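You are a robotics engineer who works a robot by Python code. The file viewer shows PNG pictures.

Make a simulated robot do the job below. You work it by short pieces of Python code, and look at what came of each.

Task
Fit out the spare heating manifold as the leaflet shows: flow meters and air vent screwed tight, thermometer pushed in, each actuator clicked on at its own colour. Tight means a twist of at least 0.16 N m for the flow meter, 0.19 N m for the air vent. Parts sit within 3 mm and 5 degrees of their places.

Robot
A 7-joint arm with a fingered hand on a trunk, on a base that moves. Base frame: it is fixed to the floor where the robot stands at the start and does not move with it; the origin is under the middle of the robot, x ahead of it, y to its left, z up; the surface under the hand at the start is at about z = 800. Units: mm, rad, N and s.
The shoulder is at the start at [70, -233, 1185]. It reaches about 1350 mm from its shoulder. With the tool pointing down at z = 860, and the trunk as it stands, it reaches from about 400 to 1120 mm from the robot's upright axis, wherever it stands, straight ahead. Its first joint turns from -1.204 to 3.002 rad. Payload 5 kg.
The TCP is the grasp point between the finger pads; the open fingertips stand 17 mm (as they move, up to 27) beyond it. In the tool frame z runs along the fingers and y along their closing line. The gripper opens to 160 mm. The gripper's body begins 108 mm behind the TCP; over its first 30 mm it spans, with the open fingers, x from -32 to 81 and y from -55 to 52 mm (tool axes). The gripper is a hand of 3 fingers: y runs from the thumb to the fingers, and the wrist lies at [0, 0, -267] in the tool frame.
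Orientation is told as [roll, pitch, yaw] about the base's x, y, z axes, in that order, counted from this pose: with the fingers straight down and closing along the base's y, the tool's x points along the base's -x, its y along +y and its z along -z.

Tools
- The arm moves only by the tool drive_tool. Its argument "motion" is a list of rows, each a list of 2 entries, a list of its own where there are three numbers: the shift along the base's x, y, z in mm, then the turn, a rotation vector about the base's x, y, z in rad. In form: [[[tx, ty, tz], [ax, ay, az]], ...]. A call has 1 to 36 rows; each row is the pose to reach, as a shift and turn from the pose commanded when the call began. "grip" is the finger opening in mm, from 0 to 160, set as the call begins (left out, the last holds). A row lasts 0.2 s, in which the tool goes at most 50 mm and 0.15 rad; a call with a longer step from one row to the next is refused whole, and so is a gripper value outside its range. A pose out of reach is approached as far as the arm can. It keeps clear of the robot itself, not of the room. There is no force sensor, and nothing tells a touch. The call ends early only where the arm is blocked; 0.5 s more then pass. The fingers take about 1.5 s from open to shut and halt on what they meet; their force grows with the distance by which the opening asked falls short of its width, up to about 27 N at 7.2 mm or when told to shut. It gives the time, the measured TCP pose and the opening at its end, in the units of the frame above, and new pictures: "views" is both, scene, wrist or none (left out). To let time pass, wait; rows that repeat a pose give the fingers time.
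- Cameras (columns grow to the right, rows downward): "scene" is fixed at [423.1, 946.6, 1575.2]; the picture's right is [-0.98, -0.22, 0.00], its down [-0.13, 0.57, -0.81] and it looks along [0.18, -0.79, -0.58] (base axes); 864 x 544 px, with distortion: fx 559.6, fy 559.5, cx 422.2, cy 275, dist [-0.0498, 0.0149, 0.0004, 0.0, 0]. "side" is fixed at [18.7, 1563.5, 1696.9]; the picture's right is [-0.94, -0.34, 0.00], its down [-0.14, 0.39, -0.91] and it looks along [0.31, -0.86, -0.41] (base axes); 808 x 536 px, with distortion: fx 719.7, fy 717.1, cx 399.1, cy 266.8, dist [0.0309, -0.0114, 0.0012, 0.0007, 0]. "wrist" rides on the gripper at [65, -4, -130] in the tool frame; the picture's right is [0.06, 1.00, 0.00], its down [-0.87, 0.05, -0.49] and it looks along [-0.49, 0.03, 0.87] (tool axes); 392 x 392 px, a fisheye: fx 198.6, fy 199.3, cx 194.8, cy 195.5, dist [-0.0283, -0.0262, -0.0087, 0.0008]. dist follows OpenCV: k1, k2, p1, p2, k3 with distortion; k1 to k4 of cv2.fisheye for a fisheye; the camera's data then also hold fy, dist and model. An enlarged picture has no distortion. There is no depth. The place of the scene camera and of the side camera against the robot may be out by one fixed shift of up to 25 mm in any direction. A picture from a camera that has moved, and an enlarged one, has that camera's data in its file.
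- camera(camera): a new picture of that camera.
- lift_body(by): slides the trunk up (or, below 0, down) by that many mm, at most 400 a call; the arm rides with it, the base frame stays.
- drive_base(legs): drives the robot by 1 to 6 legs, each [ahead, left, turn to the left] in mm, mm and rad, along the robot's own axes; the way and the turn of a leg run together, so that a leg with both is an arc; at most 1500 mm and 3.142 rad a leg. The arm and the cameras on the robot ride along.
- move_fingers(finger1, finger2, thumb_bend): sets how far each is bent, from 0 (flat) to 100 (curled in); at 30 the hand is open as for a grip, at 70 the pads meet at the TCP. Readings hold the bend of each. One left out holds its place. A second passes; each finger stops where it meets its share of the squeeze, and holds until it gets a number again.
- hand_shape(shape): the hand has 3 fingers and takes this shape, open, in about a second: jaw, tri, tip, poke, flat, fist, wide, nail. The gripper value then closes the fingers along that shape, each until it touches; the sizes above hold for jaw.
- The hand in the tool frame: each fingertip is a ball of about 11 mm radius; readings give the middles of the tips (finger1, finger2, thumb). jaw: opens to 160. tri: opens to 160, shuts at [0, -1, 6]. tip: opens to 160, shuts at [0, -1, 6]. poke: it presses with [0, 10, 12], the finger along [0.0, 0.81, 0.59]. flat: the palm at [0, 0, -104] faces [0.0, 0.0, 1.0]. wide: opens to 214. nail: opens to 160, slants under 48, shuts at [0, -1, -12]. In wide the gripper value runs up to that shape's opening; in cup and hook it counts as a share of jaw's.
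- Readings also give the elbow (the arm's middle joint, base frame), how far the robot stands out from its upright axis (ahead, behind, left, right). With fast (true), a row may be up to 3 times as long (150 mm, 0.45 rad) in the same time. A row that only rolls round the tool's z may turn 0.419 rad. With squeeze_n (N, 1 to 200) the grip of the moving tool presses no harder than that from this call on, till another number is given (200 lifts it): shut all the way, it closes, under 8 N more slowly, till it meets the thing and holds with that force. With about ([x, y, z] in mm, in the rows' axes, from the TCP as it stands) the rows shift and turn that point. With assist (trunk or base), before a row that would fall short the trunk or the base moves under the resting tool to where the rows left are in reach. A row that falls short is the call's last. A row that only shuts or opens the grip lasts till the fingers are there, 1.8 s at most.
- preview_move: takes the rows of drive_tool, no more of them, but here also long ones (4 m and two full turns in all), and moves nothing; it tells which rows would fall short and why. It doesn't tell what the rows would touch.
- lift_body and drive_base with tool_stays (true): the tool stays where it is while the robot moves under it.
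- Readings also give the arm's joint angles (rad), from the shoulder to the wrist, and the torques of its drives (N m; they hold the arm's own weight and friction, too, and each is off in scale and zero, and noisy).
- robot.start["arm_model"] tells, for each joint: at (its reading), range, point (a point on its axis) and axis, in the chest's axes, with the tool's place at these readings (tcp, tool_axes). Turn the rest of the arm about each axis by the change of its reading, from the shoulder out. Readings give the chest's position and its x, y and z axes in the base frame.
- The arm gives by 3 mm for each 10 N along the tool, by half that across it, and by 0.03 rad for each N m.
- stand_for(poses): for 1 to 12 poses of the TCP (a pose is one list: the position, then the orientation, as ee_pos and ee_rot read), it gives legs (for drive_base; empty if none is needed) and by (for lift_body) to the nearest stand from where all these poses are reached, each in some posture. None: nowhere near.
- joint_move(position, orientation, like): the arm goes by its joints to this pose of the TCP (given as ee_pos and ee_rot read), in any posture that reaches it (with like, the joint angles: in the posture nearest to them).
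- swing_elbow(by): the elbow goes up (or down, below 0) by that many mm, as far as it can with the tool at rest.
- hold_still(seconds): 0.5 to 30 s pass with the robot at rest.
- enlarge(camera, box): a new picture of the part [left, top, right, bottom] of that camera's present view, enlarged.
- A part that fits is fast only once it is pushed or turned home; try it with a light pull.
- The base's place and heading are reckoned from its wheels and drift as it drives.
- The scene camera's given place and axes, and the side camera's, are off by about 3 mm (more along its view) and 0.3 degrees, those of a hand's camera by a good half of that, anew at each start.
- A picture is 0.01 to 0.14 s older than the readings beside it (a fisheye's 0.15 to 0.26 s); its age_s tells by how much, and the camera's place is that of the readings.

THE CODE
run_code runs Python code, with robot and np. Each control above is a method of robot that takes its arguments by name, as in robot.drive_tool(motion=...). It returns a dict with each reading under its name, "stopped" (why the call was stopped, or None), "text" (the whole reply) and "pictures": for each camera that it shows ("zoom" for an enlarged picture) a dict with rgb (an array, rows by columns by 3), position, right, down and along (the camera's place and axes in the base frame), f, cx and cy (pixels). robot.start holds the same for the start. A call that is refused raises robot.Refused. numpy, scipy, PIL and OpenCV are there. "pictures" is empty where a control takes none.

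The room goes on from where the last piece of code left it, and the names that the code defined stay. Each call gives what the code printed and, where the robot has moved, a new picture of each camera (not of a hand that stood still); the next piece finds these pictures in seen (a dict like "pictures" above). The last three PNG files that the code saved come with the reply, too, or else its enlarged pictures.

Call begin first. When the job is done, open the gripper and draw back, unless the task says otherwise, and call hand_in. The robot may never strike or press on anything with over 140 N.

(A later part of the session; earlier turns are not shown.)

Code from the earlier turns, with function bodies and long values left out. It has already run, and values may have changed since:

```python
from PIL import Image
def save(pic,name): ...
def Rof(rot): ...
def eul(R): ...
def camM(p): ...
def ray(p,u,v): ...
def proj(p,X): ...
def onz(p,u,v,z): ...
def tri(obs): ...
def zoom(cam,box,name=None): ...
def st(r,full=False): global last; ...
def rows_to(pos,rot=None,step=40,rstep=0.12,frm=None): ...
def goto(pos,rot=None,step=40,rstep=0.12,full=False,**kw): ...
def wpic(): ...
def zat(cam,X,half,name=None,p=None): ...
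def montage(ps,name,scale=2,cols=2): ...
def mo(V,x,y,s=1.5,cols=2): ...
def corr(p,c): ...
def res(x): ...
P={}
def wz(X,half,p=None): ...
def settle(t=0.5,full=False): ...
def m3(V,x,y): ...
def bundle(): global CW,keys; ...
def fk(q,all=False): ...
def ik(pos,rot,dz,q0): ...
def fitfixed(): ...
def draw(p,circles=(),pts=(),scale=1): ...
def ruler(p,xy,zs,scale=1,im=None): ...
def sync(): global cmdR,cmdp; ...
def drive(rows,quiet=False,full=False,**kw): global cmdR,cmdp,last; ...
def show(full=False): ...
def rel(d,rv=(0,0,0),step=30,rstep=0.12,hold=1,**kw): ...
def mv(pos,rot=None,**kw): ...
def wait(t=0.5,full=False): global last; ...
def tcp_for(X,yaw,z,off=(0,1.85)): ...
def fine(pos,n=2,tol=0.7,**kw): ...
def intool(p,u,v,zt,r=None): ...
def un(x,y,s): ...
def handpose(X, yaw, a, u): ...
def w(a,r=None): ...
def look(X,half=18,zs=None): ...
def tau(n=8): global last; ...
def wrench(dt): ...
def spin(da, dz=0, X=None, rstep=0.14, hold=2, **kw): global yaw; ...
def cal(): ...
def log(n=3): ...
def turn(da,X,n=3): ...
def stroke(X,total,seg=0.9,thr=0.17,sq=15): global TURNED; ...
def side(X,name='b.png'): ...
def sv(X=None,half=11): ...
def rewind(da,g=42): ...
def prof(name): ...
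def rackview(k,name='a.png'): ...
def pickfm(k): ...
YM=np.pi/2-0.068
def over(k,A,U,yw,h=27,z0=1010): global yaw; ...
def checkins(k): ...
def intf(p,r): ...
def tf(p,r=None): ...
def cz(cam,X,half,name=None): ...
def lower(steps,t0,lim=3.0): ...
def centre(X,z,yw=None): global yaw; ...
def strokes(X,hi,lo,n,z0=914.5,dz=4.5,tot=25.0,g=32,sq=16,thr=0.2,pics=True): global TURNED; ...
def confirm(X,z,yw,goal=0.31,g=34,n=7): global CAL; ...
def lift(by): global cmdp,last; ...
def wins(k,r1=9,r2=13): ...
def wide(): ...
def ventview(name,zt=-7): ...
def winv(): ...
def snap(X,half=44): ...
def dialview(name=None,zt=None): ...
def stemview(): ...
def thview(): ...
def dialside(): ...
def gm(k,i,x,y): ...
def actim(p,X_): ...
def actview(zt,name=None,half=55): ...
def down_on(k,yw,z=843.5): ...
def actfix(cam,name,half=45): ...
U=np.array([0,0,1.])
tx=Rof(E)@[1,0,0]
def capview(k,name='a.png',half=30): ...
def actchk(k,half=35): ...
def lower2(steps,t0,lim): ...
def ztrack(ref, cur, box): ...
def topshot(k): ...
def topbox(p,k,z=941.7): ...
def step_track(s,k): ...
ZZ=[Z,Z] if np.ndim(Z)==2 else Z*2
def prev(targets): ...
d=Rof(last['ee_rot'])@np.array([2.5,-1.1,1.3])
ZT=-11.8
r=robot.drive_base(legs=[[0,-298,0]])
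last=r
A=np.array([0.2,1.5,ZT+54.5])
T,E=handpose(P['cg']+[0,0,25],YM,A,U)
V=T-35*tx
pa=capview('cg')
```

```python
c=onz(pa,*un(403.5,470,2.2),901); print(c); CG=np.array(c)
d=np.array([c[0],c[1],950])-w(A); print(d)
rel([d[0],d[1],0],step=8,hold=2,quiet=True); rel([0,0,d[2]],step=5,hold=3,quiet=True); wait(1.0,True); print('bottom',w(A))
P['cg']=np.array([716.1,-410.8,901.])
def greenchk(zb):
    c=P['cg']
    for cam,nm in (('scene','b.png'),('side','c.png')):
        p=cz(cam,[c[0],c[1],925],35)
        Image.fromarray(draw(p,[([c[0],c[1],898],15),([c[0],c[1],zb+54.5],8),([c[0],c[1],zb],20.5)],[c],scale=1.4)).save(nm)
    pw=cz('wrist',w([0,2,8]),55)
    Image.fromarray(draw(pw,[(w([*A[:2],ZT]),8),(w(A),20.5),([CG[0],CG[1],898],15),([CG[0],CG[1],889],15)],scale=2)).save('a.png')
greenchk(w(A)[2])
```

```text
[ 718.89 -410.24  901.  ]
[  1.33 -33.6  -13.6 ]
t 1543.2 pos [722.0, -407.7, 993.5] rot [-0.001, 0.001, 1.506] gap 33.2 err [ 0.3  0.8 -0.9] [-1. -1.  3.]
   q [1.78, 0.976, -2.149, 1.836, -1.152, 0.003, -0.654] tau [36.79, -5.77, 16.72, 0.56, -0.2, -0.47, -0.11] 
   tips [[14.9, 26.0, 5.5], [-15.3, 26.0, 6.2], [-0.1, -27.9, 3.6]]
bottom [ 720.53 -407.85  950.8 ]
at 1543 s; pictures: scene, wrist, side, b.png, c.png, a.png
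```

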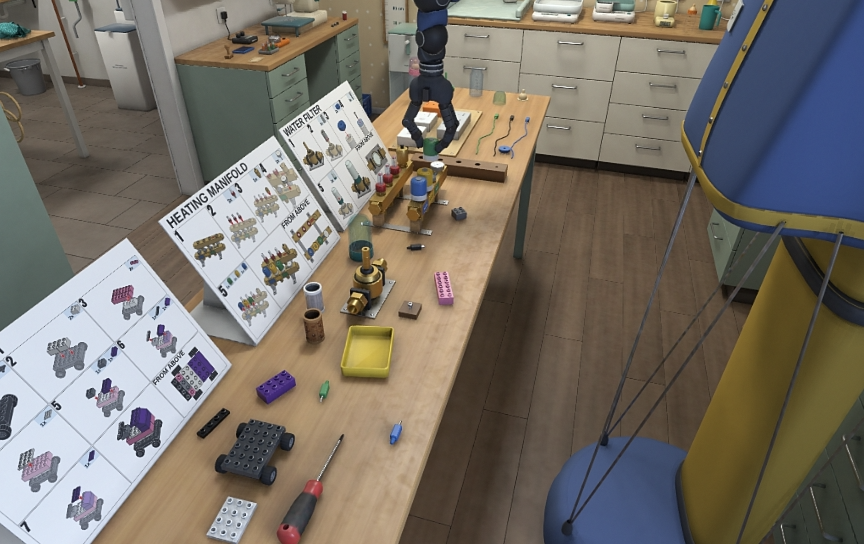

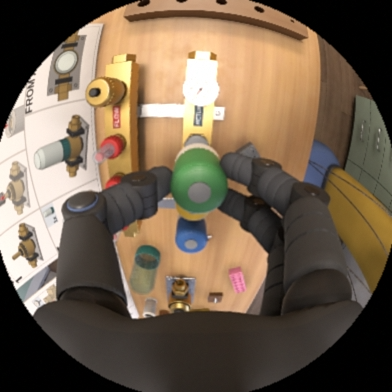

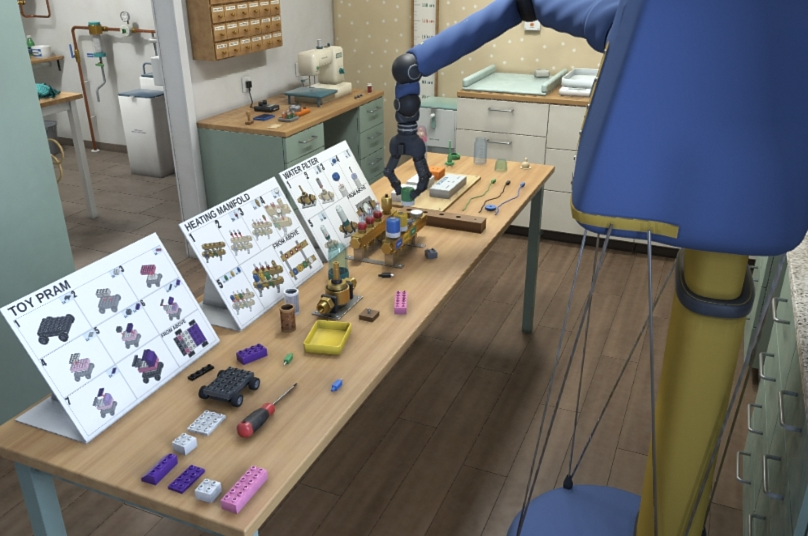

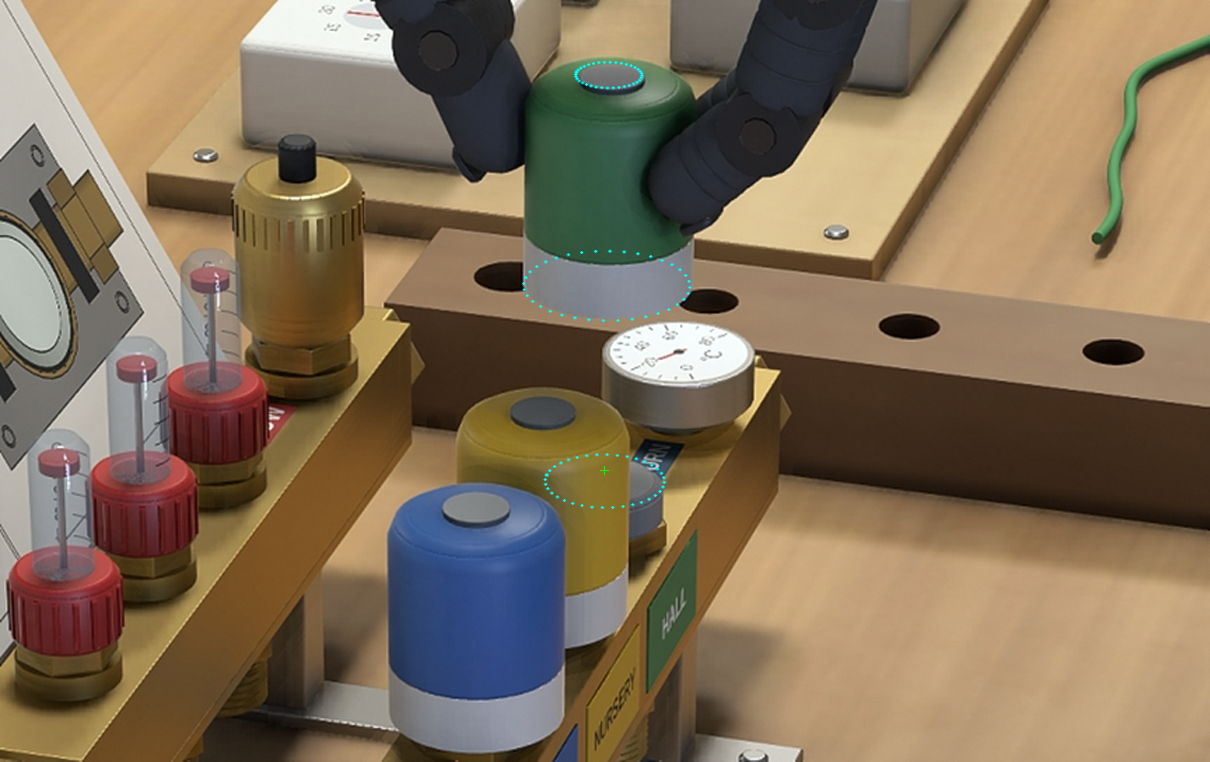

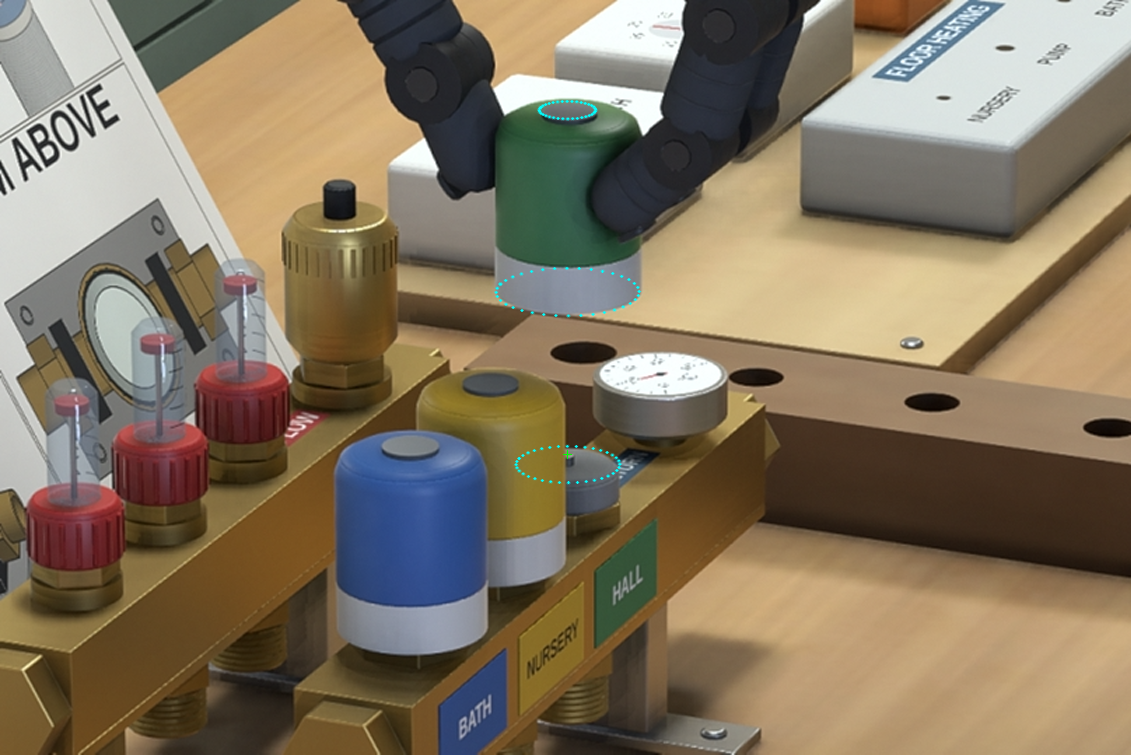

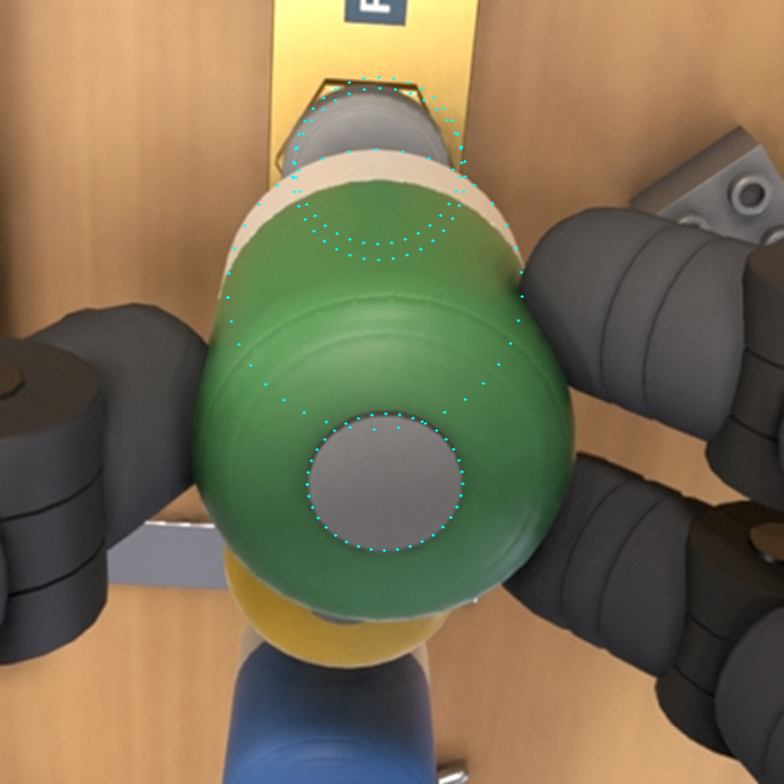

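```python
rel([0,-1.2,-32],step=5,hold=3,quiet=True); wait(1.0,True); print('bottom',w(A))
CG=np.array([720.6,-409.7,901]); greenchk(w(A)[2])
```

```text
t 1546.3 pos [719.5, -411.1, 961.7] rot [-0.001, 0.001, 1.506] gap 33.2 err [-2.2 -1.4 -0.7] [-1. -1.  3.]
   q [1.731, 0.969, -2.15, 1.81, -1.115, -0.021, -0.674] tau [37.21, -4.6, 16.84, 0.77, -0.22, -0.39, 0.07] 
   tips [[14.9, 26.0, 5.5], [-15.3, 26.0, 6.2], [-0.1, -27.9, 3.6]]
bottom [ 718.03 -411.25  919.  ]
at 1546 s; pictures: scene, wrist, side, b.png, c.png, a.png
```

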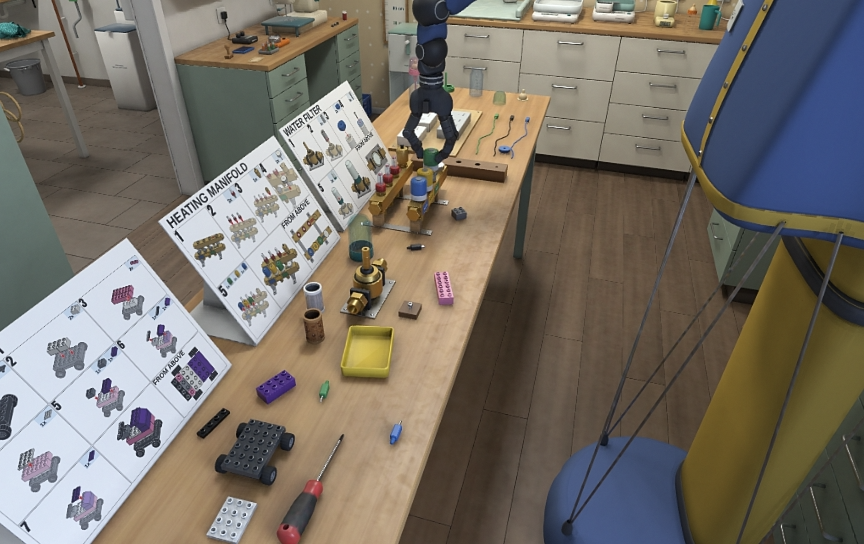

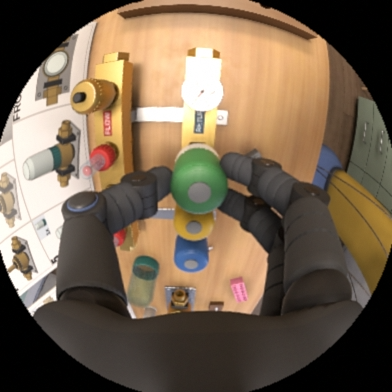

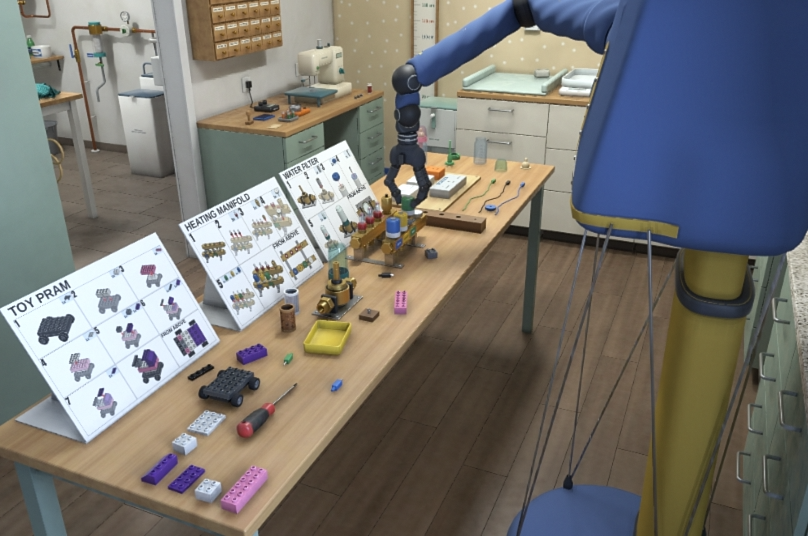

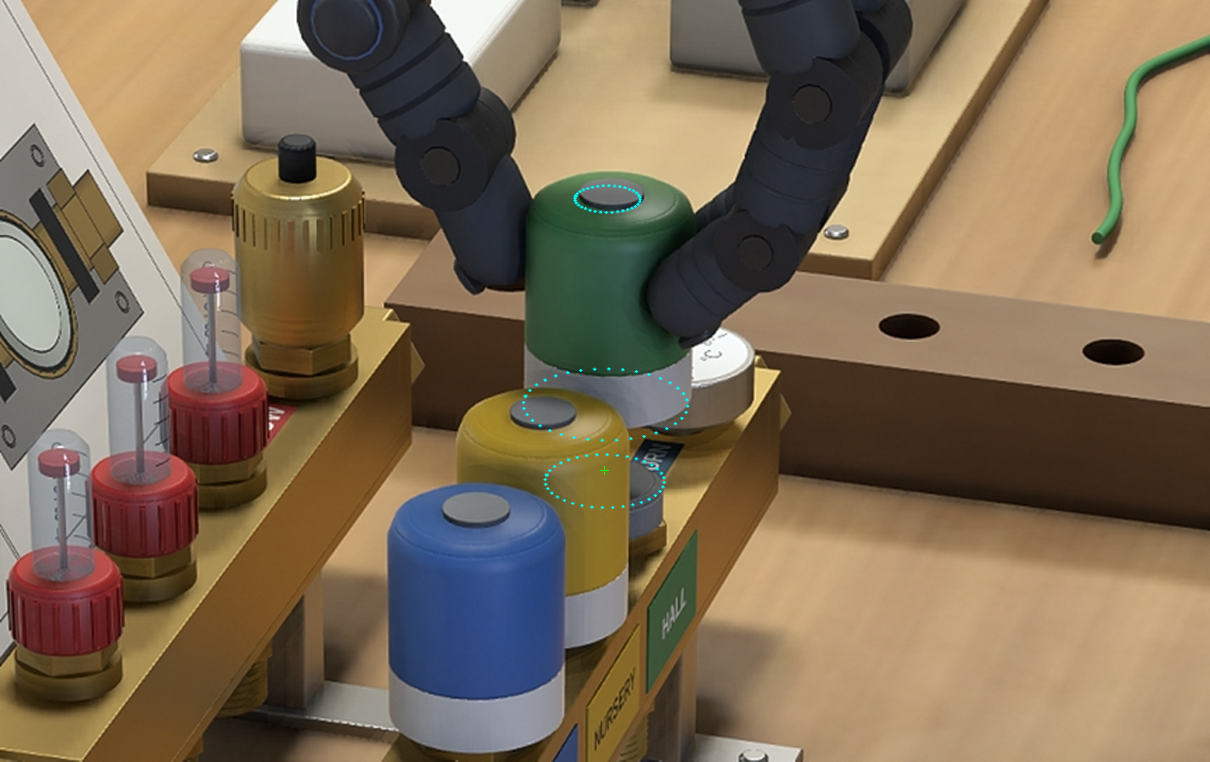

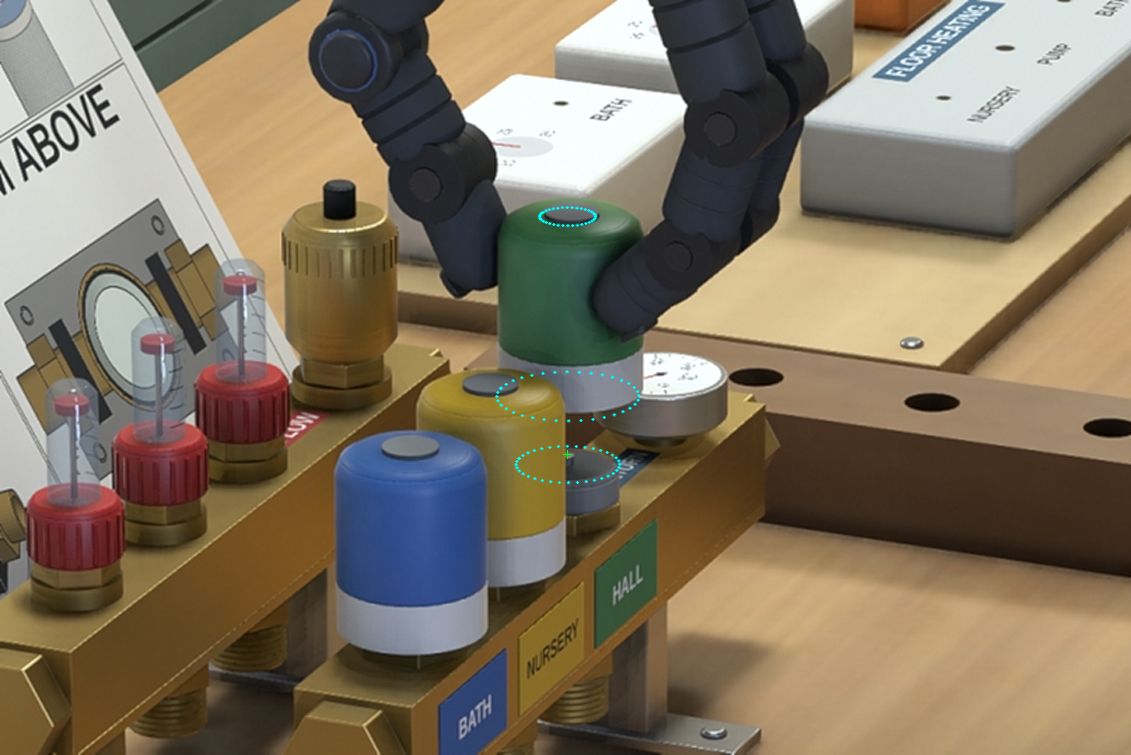

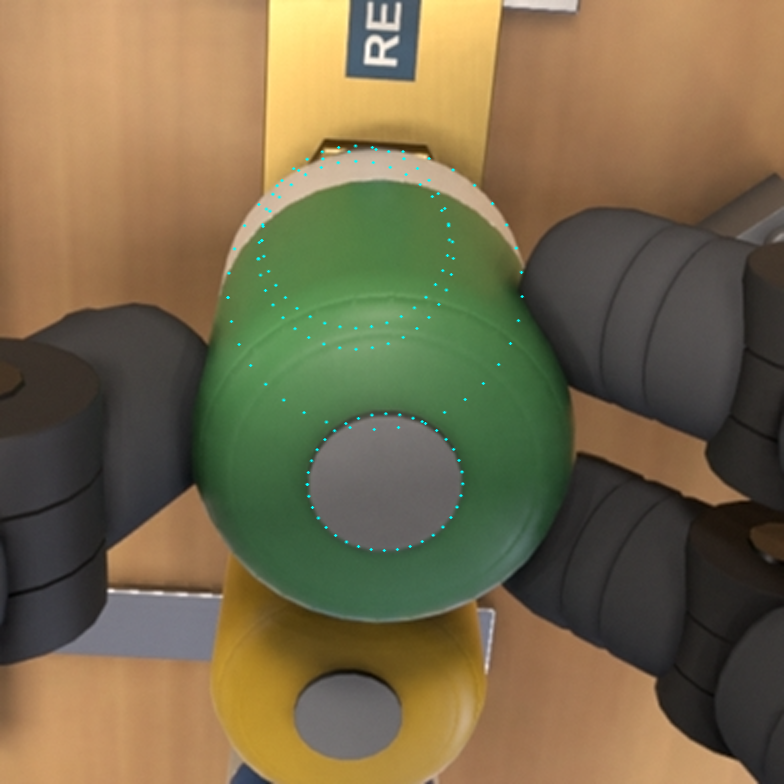

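```python
rel([0.4,1.7,0],step=5,hold=3,quiet=True); wait(1.0,True); print('bottom',w(A))
CG=np.array([719.3,-410,901]); greenchk(w(A)[2])
```

```text
t 1548.2 pos [722.5, -408.9, 960.8] rot [-0.001, 0.001, 1.506] gap 33.2 err [ 0.4 -0.9 -1.6] [-1. -1.  3.]
   q [1.731, 0.965, -2.149, 1.808, -1.115, -0.019, -0.67] tau [37.88, -4.39, 16.85, 0.0, -0.07, -0.24, 0.02] 
   tips [[14.9, 26.0, 5.5], [-15.3, 26.0, 6.2], [-0.1, -27.9, 3.6]]
bottom [ 721.03 -409.05  918.1 ]
at 1548 s; pictures: scene, wrist, side, b.png, c.png, a.png
```

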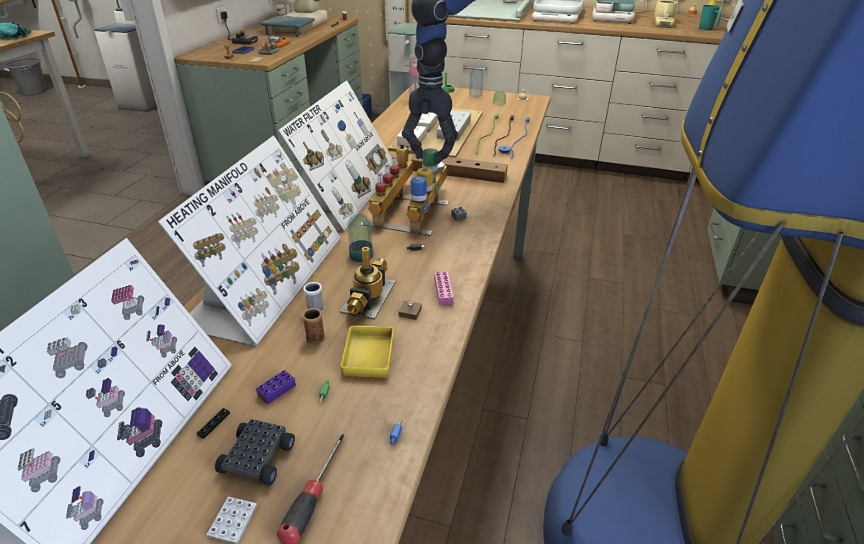

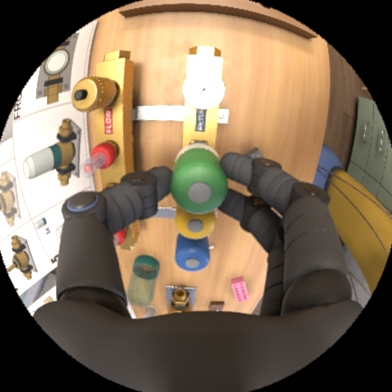

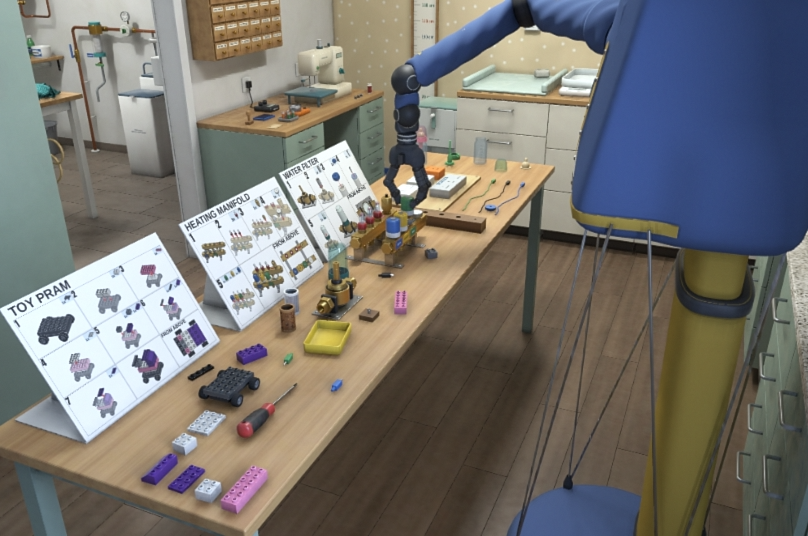

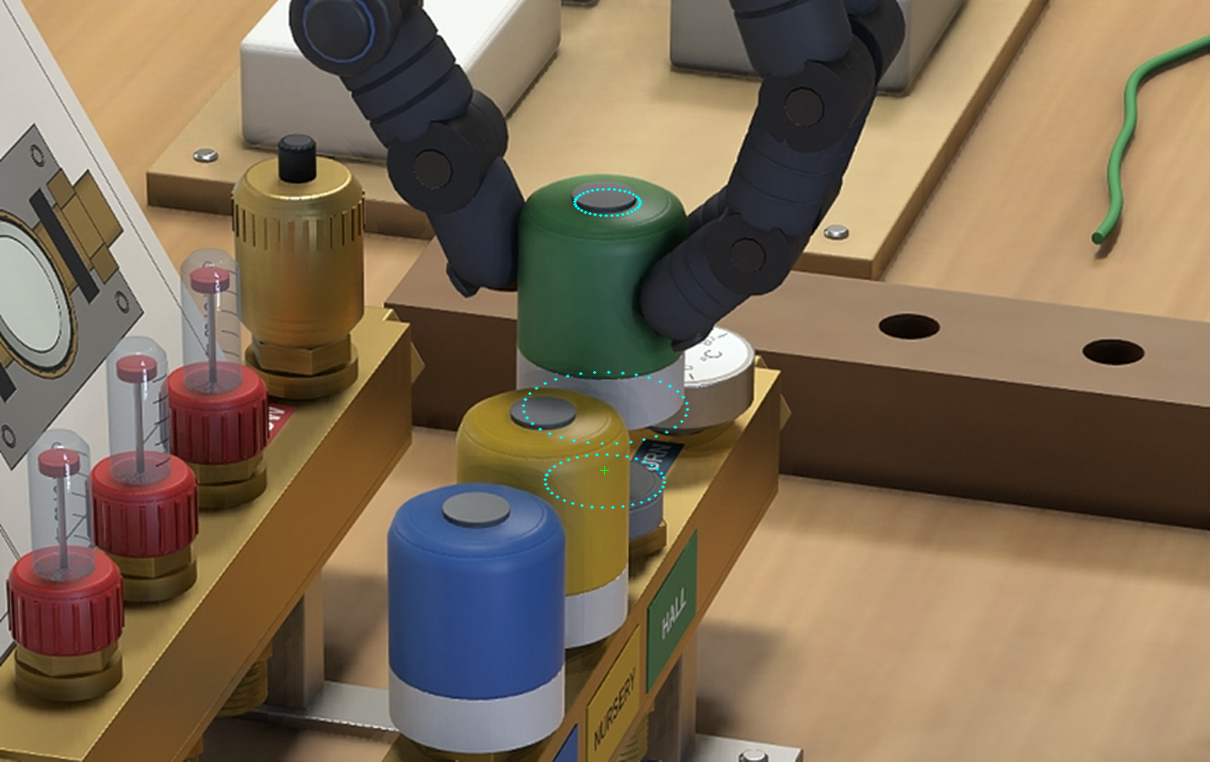

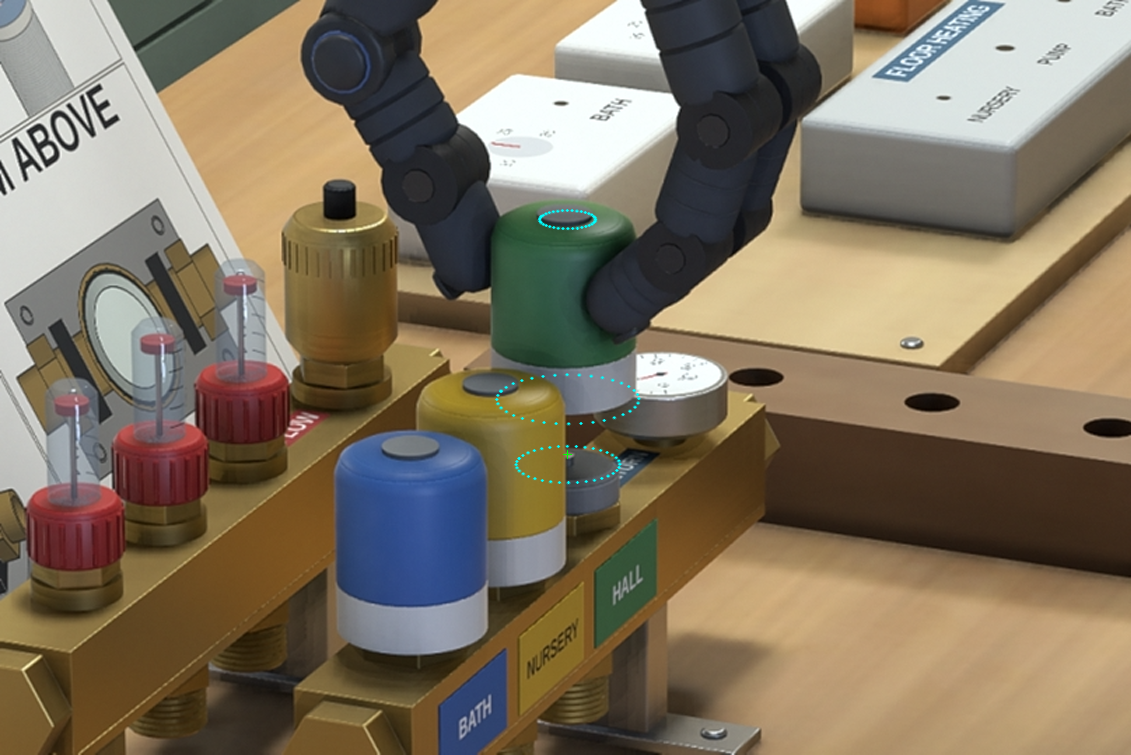

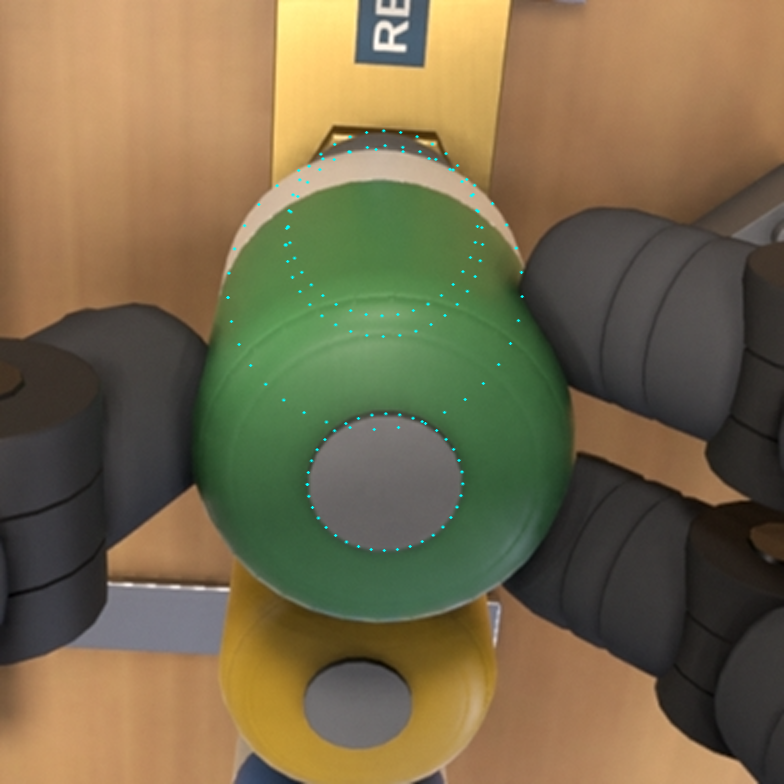

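```python
rel([-0.4,0.2,-11],step=4,hold=3,quiet=True); wait(0.8); print(w(A))
t0=tau(6)
lower2([3,3,3,2,2,2,2,2,2,2,2,2],t0,4.5)
greenchk(887.7)
```

```text
t 1550.3 pos [719.4, -409.3, 949.2] rot [-0.001, 0.001, 1.506] gap 33.2 err [-2.3 -1.5 -2.2] [-1. -1.  3.]
[ 717.93 -409.45  906.5 ]
bottom [ 719.5 -408.4  905. ] cmd z 948.4 ee z 947.7 rot [-0.001, 0.001, 1.506] F [-0.1  0.2 -0.6] gap 33.2
bottom [ 720.8 -409.2  902.1] cmd z 945.4 ee z 944.8 rot [-0.001, 0.001, 1.506] F [ 0.   0.  -0.3] gap 33.2
bottom [ 720.3 -407.1  898.3] cmd z 942.4 ee z 941.0 rot [-0.001, 0.001, 1.506] F [ 0.   0.1 -1.2] gap 33.2
bottom [ 720.5 -407.7  896.2] cmd z 940.4 ee z 938.9 rot [-0.001, 0.001, 1.506] F [-0.   0.1 -1.5] gap 33.2
bottom [ 720.8 -408.4  894.6] cmd z 938.4 ee z 937.3 rot [-0.001, 0.001, 1.506] F [-0.1  0.4 -0.8] gap 33.2
bottom [ 721.  -409.1  894.6] cmd z 936.4 ee z 937.3 rot [0.001, -0.001, 1.507] F [-0.4 -0.1 -0.8] gap 33.2
bottom [ 720.6 -408.6  889.2] cmd z 934.4 ee z 931.9 rot [0.001, -0.001, 1.507] F [-0.9 -0.5 -1.3] gap 33.2
bottom [ 719.4 -408.7  888.2] cmd z 932.4 ee z 930.9 rot [-0.001, -0.001, 1.507] F [ 0.2 -0.4 -1.5] gap 33.2
bottom [ 720.2 -409.1  886. ] cmd z 930.4 ee z 928.7 rot [0.001, -0.001, 1.507] F [-0.3  0.3 -0.2] gap 33.4
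bottom [ 719.9 -408.5  885.4] cmd z 928.4 ee z 928.1 rot [0.001, -0.001, 1.507] F [-0.4 -0.7  1.3] gap 33.4
bottom [ 720.9 -407.9  885.8] cmd z 926.4 ee z 928.5 rot [0.001, -0.001, 1.507] F [-0.7 -1.4  6.1] gap 33.7
at 1580 s; pictures: scene, wrist, side, b.png, c.png, a.png
```

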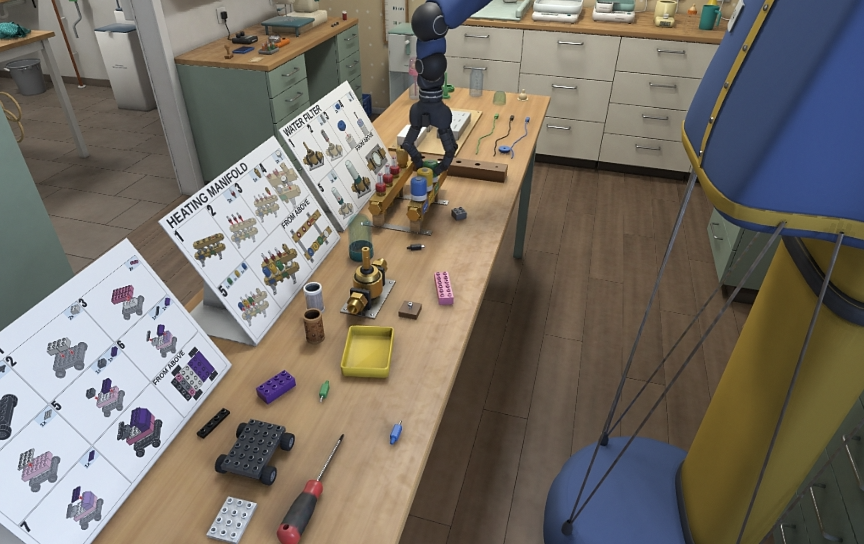

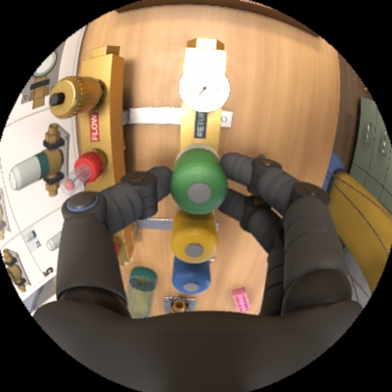

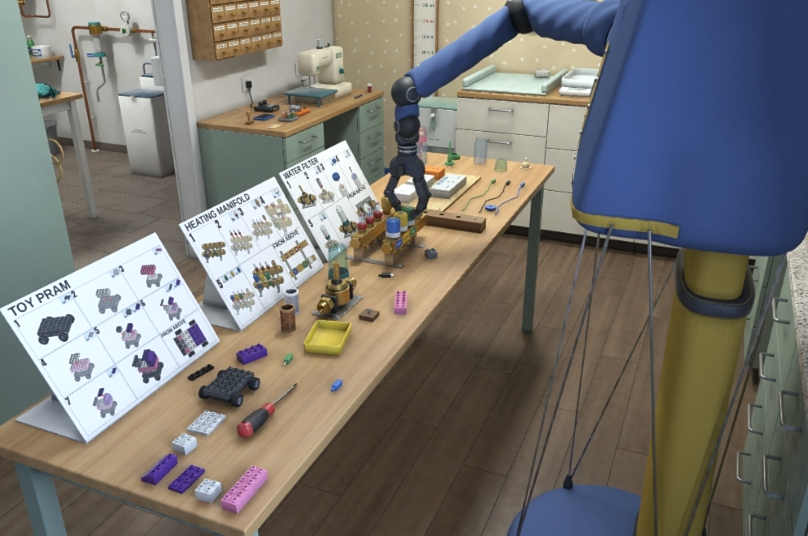

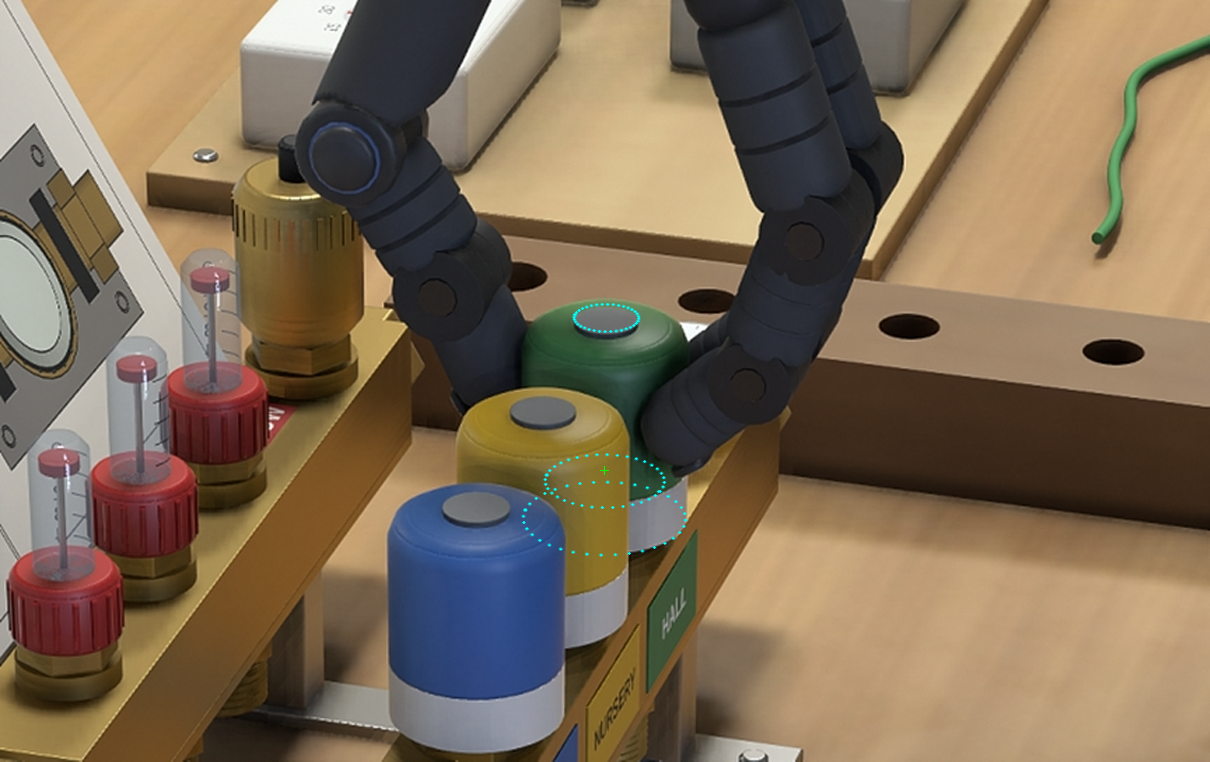

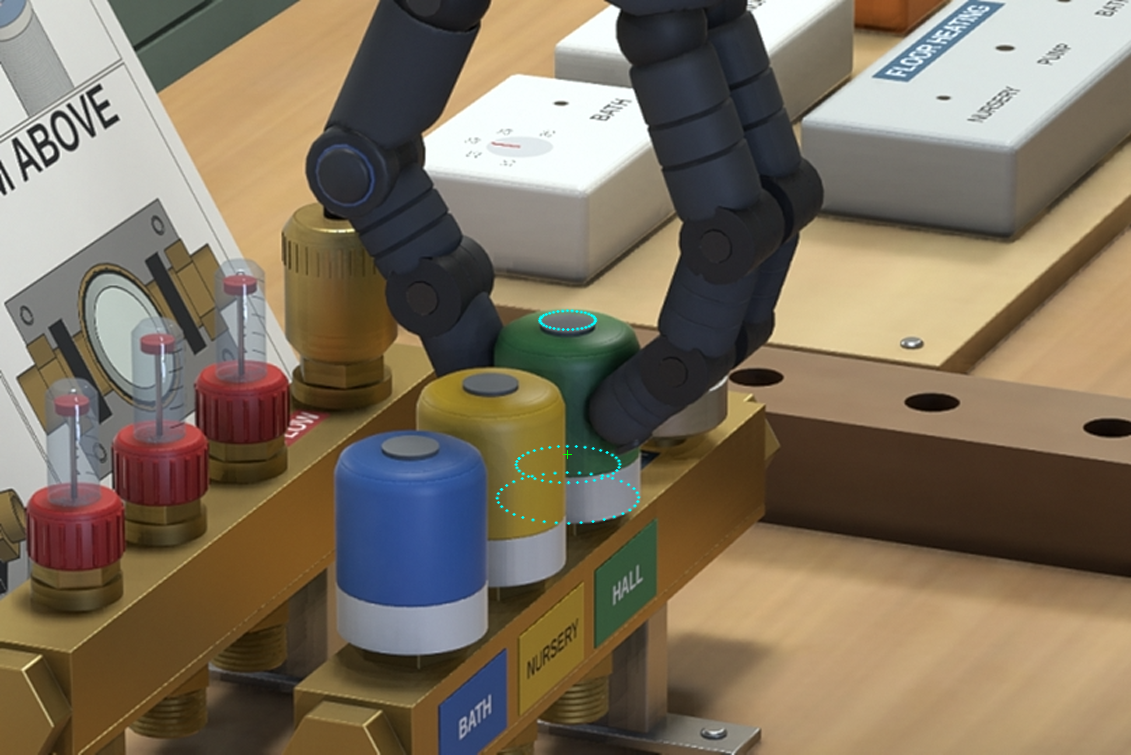

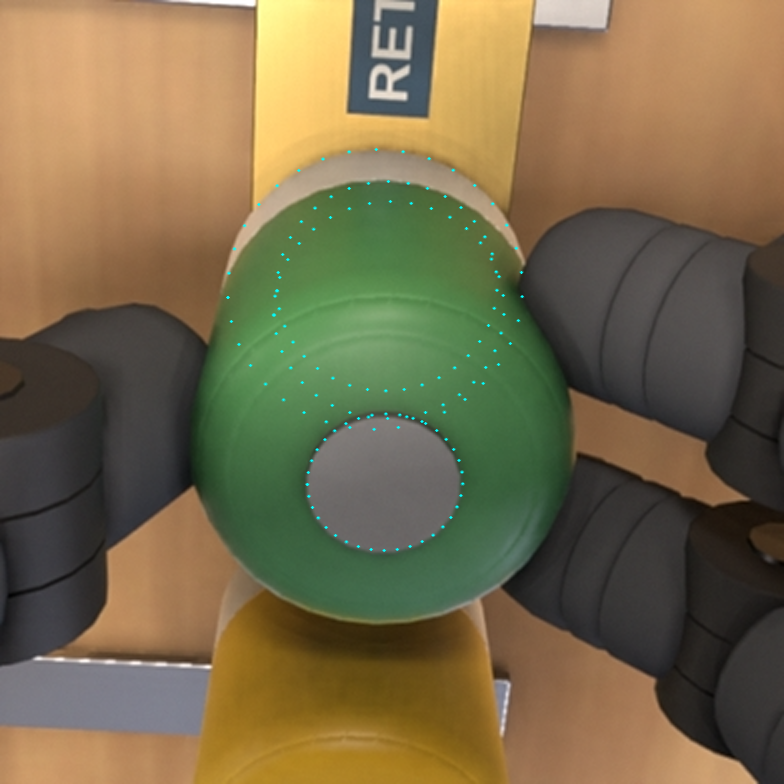

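```python
ref=topshot('cg'); bx=topbox(ref,'cg'); ppm=(proj(ref,[*P['cg'][:2],931])-proj(ref,[*P['cg'][:2],941]))[1]/10
drive(ZZ,grip=0,squeeze_n=200)
for s in [-2,-2,-2,-2]:
    F,dz,cur=step_track(s,'cg')
    if F[2]>20: break
print('ease off and pull')
for s in [4,3,2,1.2,1.2,1.2,1.0,1.0]:
    F,dz,cur=step_track(s,'cg')
    if F[2]<-6.5 or dz>0.8: break
montage([ref,cur],'b.png',scale=1)
```

```text
t 1580.4 pos [722.4, -407.8, 928.4] rot [0.001, -0.001, 1.507] gap 33.4 err [ 0.7 -0.   2. ] [1. 1. 4.]
cmd z 924.4 [722.5, -407.9, 928.4] F [-1.  -1.9 11.1] gap 34.0 top du -0.01 dz 0.40
cmd z 922.4 [722.7, -407.9, 928.1] F [-2.1 -2.4 16. ] gap 34.1 top du -0.02 dz 0.40
cmd z 920.4 [722.1, -410.1, 927.3] F [-3.  -2.7 20.9] gap 34.8 top du -0.03 dz 0.40
ease off and pull
cmd z 924.4 [722.0, -410.1, 927.6] F [-1.5 -2.1 12.2] gap 34.8 top du -0.03 dz 0.40
cmd z 927.4 [723.1, -409.0, 928.1] F [-0.3 -1.9  5.1] gap 34.8 top du -0.01 dz 0.40
cmd z 929.4 [723.0, -409.0, 928.2] F [ 0.3 -1.8  2.7] gap 34.7 top du -0.01 dz 0.40
cmd z 930.6 [722.9, -409.0, 928.5] F [ 2.  -2.7 -2.4] gap 34.7 top du -0.01 dz 0.40
cmd z 931.8 [721.3, -408.8, 928.6] F [ 2.6 -2.9 -4.7] gap 34.6 top du -0.00 dz 0.40
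cmd z 933.0 [721.2, -408.8, 928.8] F [ 3.6 -2.8 -7.9] gap 34.2 top du 0.00 dz 0.40
at 1607 s; pictures: scene, wrist, side, b.png
```

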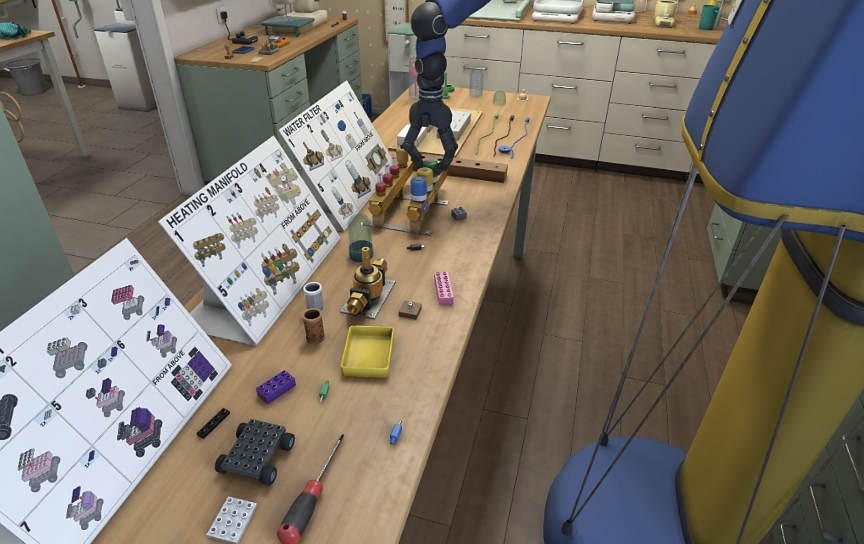

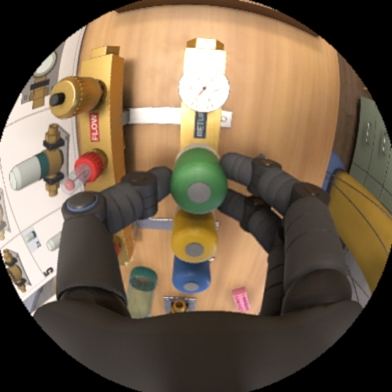

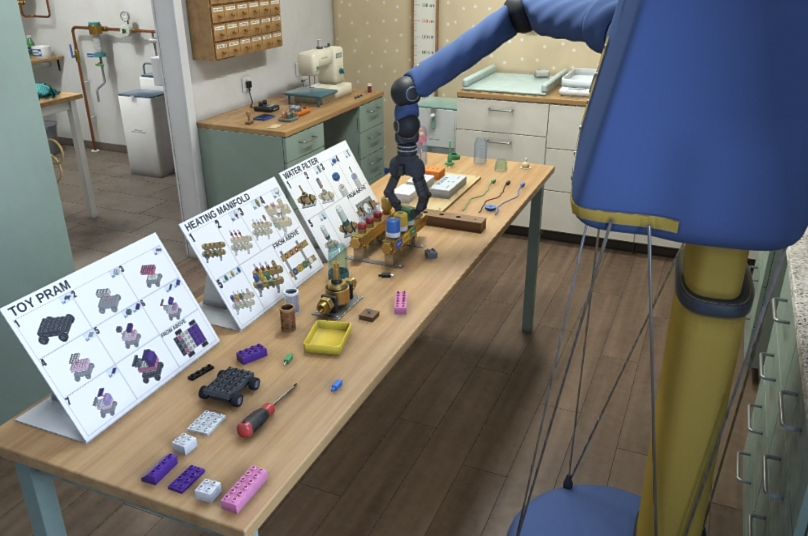

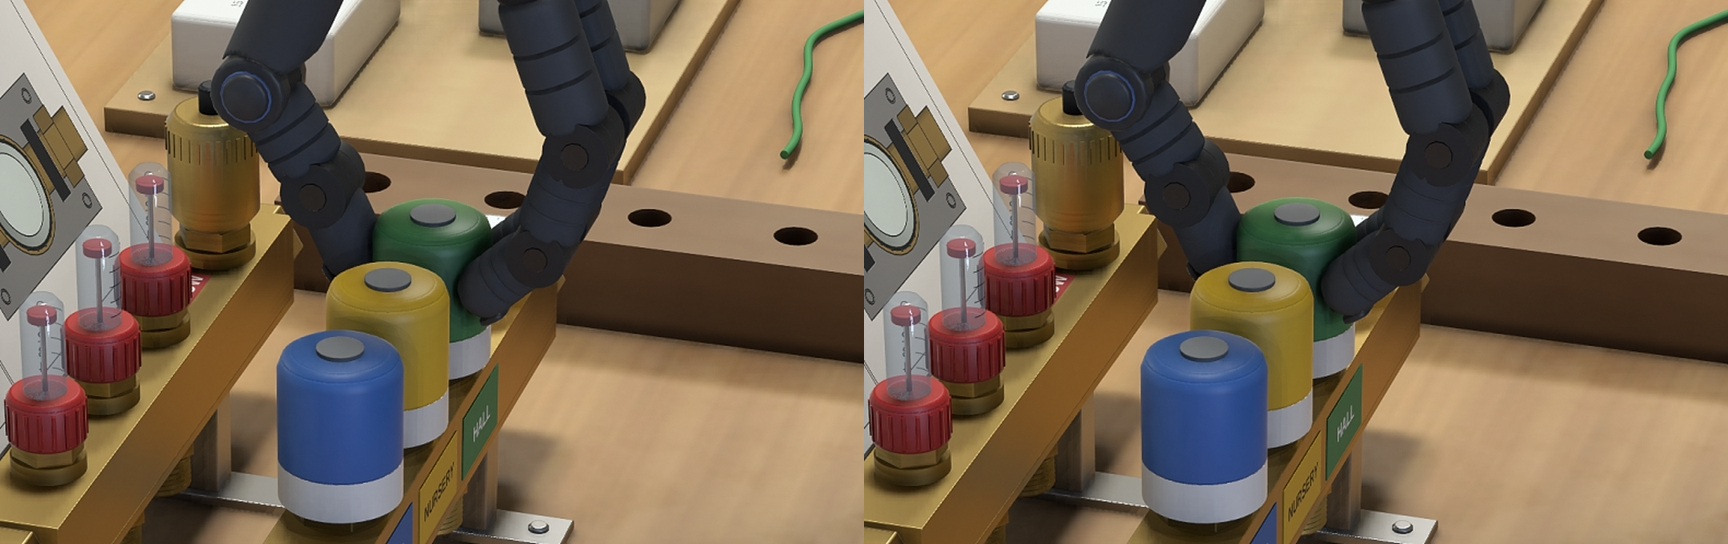

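```python
step_track(-8,'cg'); step_track(3.5,'cg')
drive(ZZ,grip=44,squeeze_n=20); drive(ZZ,grip=56); 
rel([0,0,40],step=8,quiet=True); rel([0,0,100],step=20,quiet=True)
mv([765,-345,1075],step=20,quiet=True,grip=90); wait(1.0,True)
circ=[([*P[k][:2],z],r) for k in ('cb','cy','cg') for z,r in ((942,8),)]+[([*P['th'][:2],901.3],19.5)]
for cam,nm in (('scene','b.png'),('side','c.png')):
    p=cz(cam,[765,-390,905],40); Image.fromarray(draw(p,circ,scale=1.6)).save(nm)
p=cz('wrist',[770,-395,900],150); Image.fromarray(draw(p,scale=2.4)).save('a.png')
```

```text
cmd z 925.0 [721.0, -409.3, 928.8] F [-0.3 -3.   9.5] gap 34.4 top du -0.02 dz 0.40
cmd z 928.5 [720.7, -409.3, 929.1] F [ 3.4 -3.1  2.7] gap 34.4 top du 0.01 dz 0.39
t 1614.2 pos [719.5, -409.7, 927.9] rot [0.002, 0.0, 1.506] gap 44.3 err [-2.2 -1.9 -0.6] [0. 2. 3.]
t 1615.0 pos [719.7, -409.7, 927.9] rot [0.002, 0.0, 1.504] gap 56.2 err [-2.  -1.9 -0.6] [0. 2. 1.]
t 1620.8 pos [763.0, -346.2, 1075.2] rot [0.002, 0.0, 1.504] gap 89.4 err [-2.  -1.2  0.2] [0. 2. 1.]
   q [1.824, 0.873, -2.061, 1.801, -1.25, 0.086, -0.578] tau [40.28, -5.61, 16.66, -0.69, -0.24, -0.32, -0.15] 
   tips [[14.8, 54.9, 5.6], [-14.8, 54.6, 5.7], [-0.7, -56.8, 5.0]]
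at 1621 s; pictures: scene, wrist, side, b.png, c.png, a.png
```

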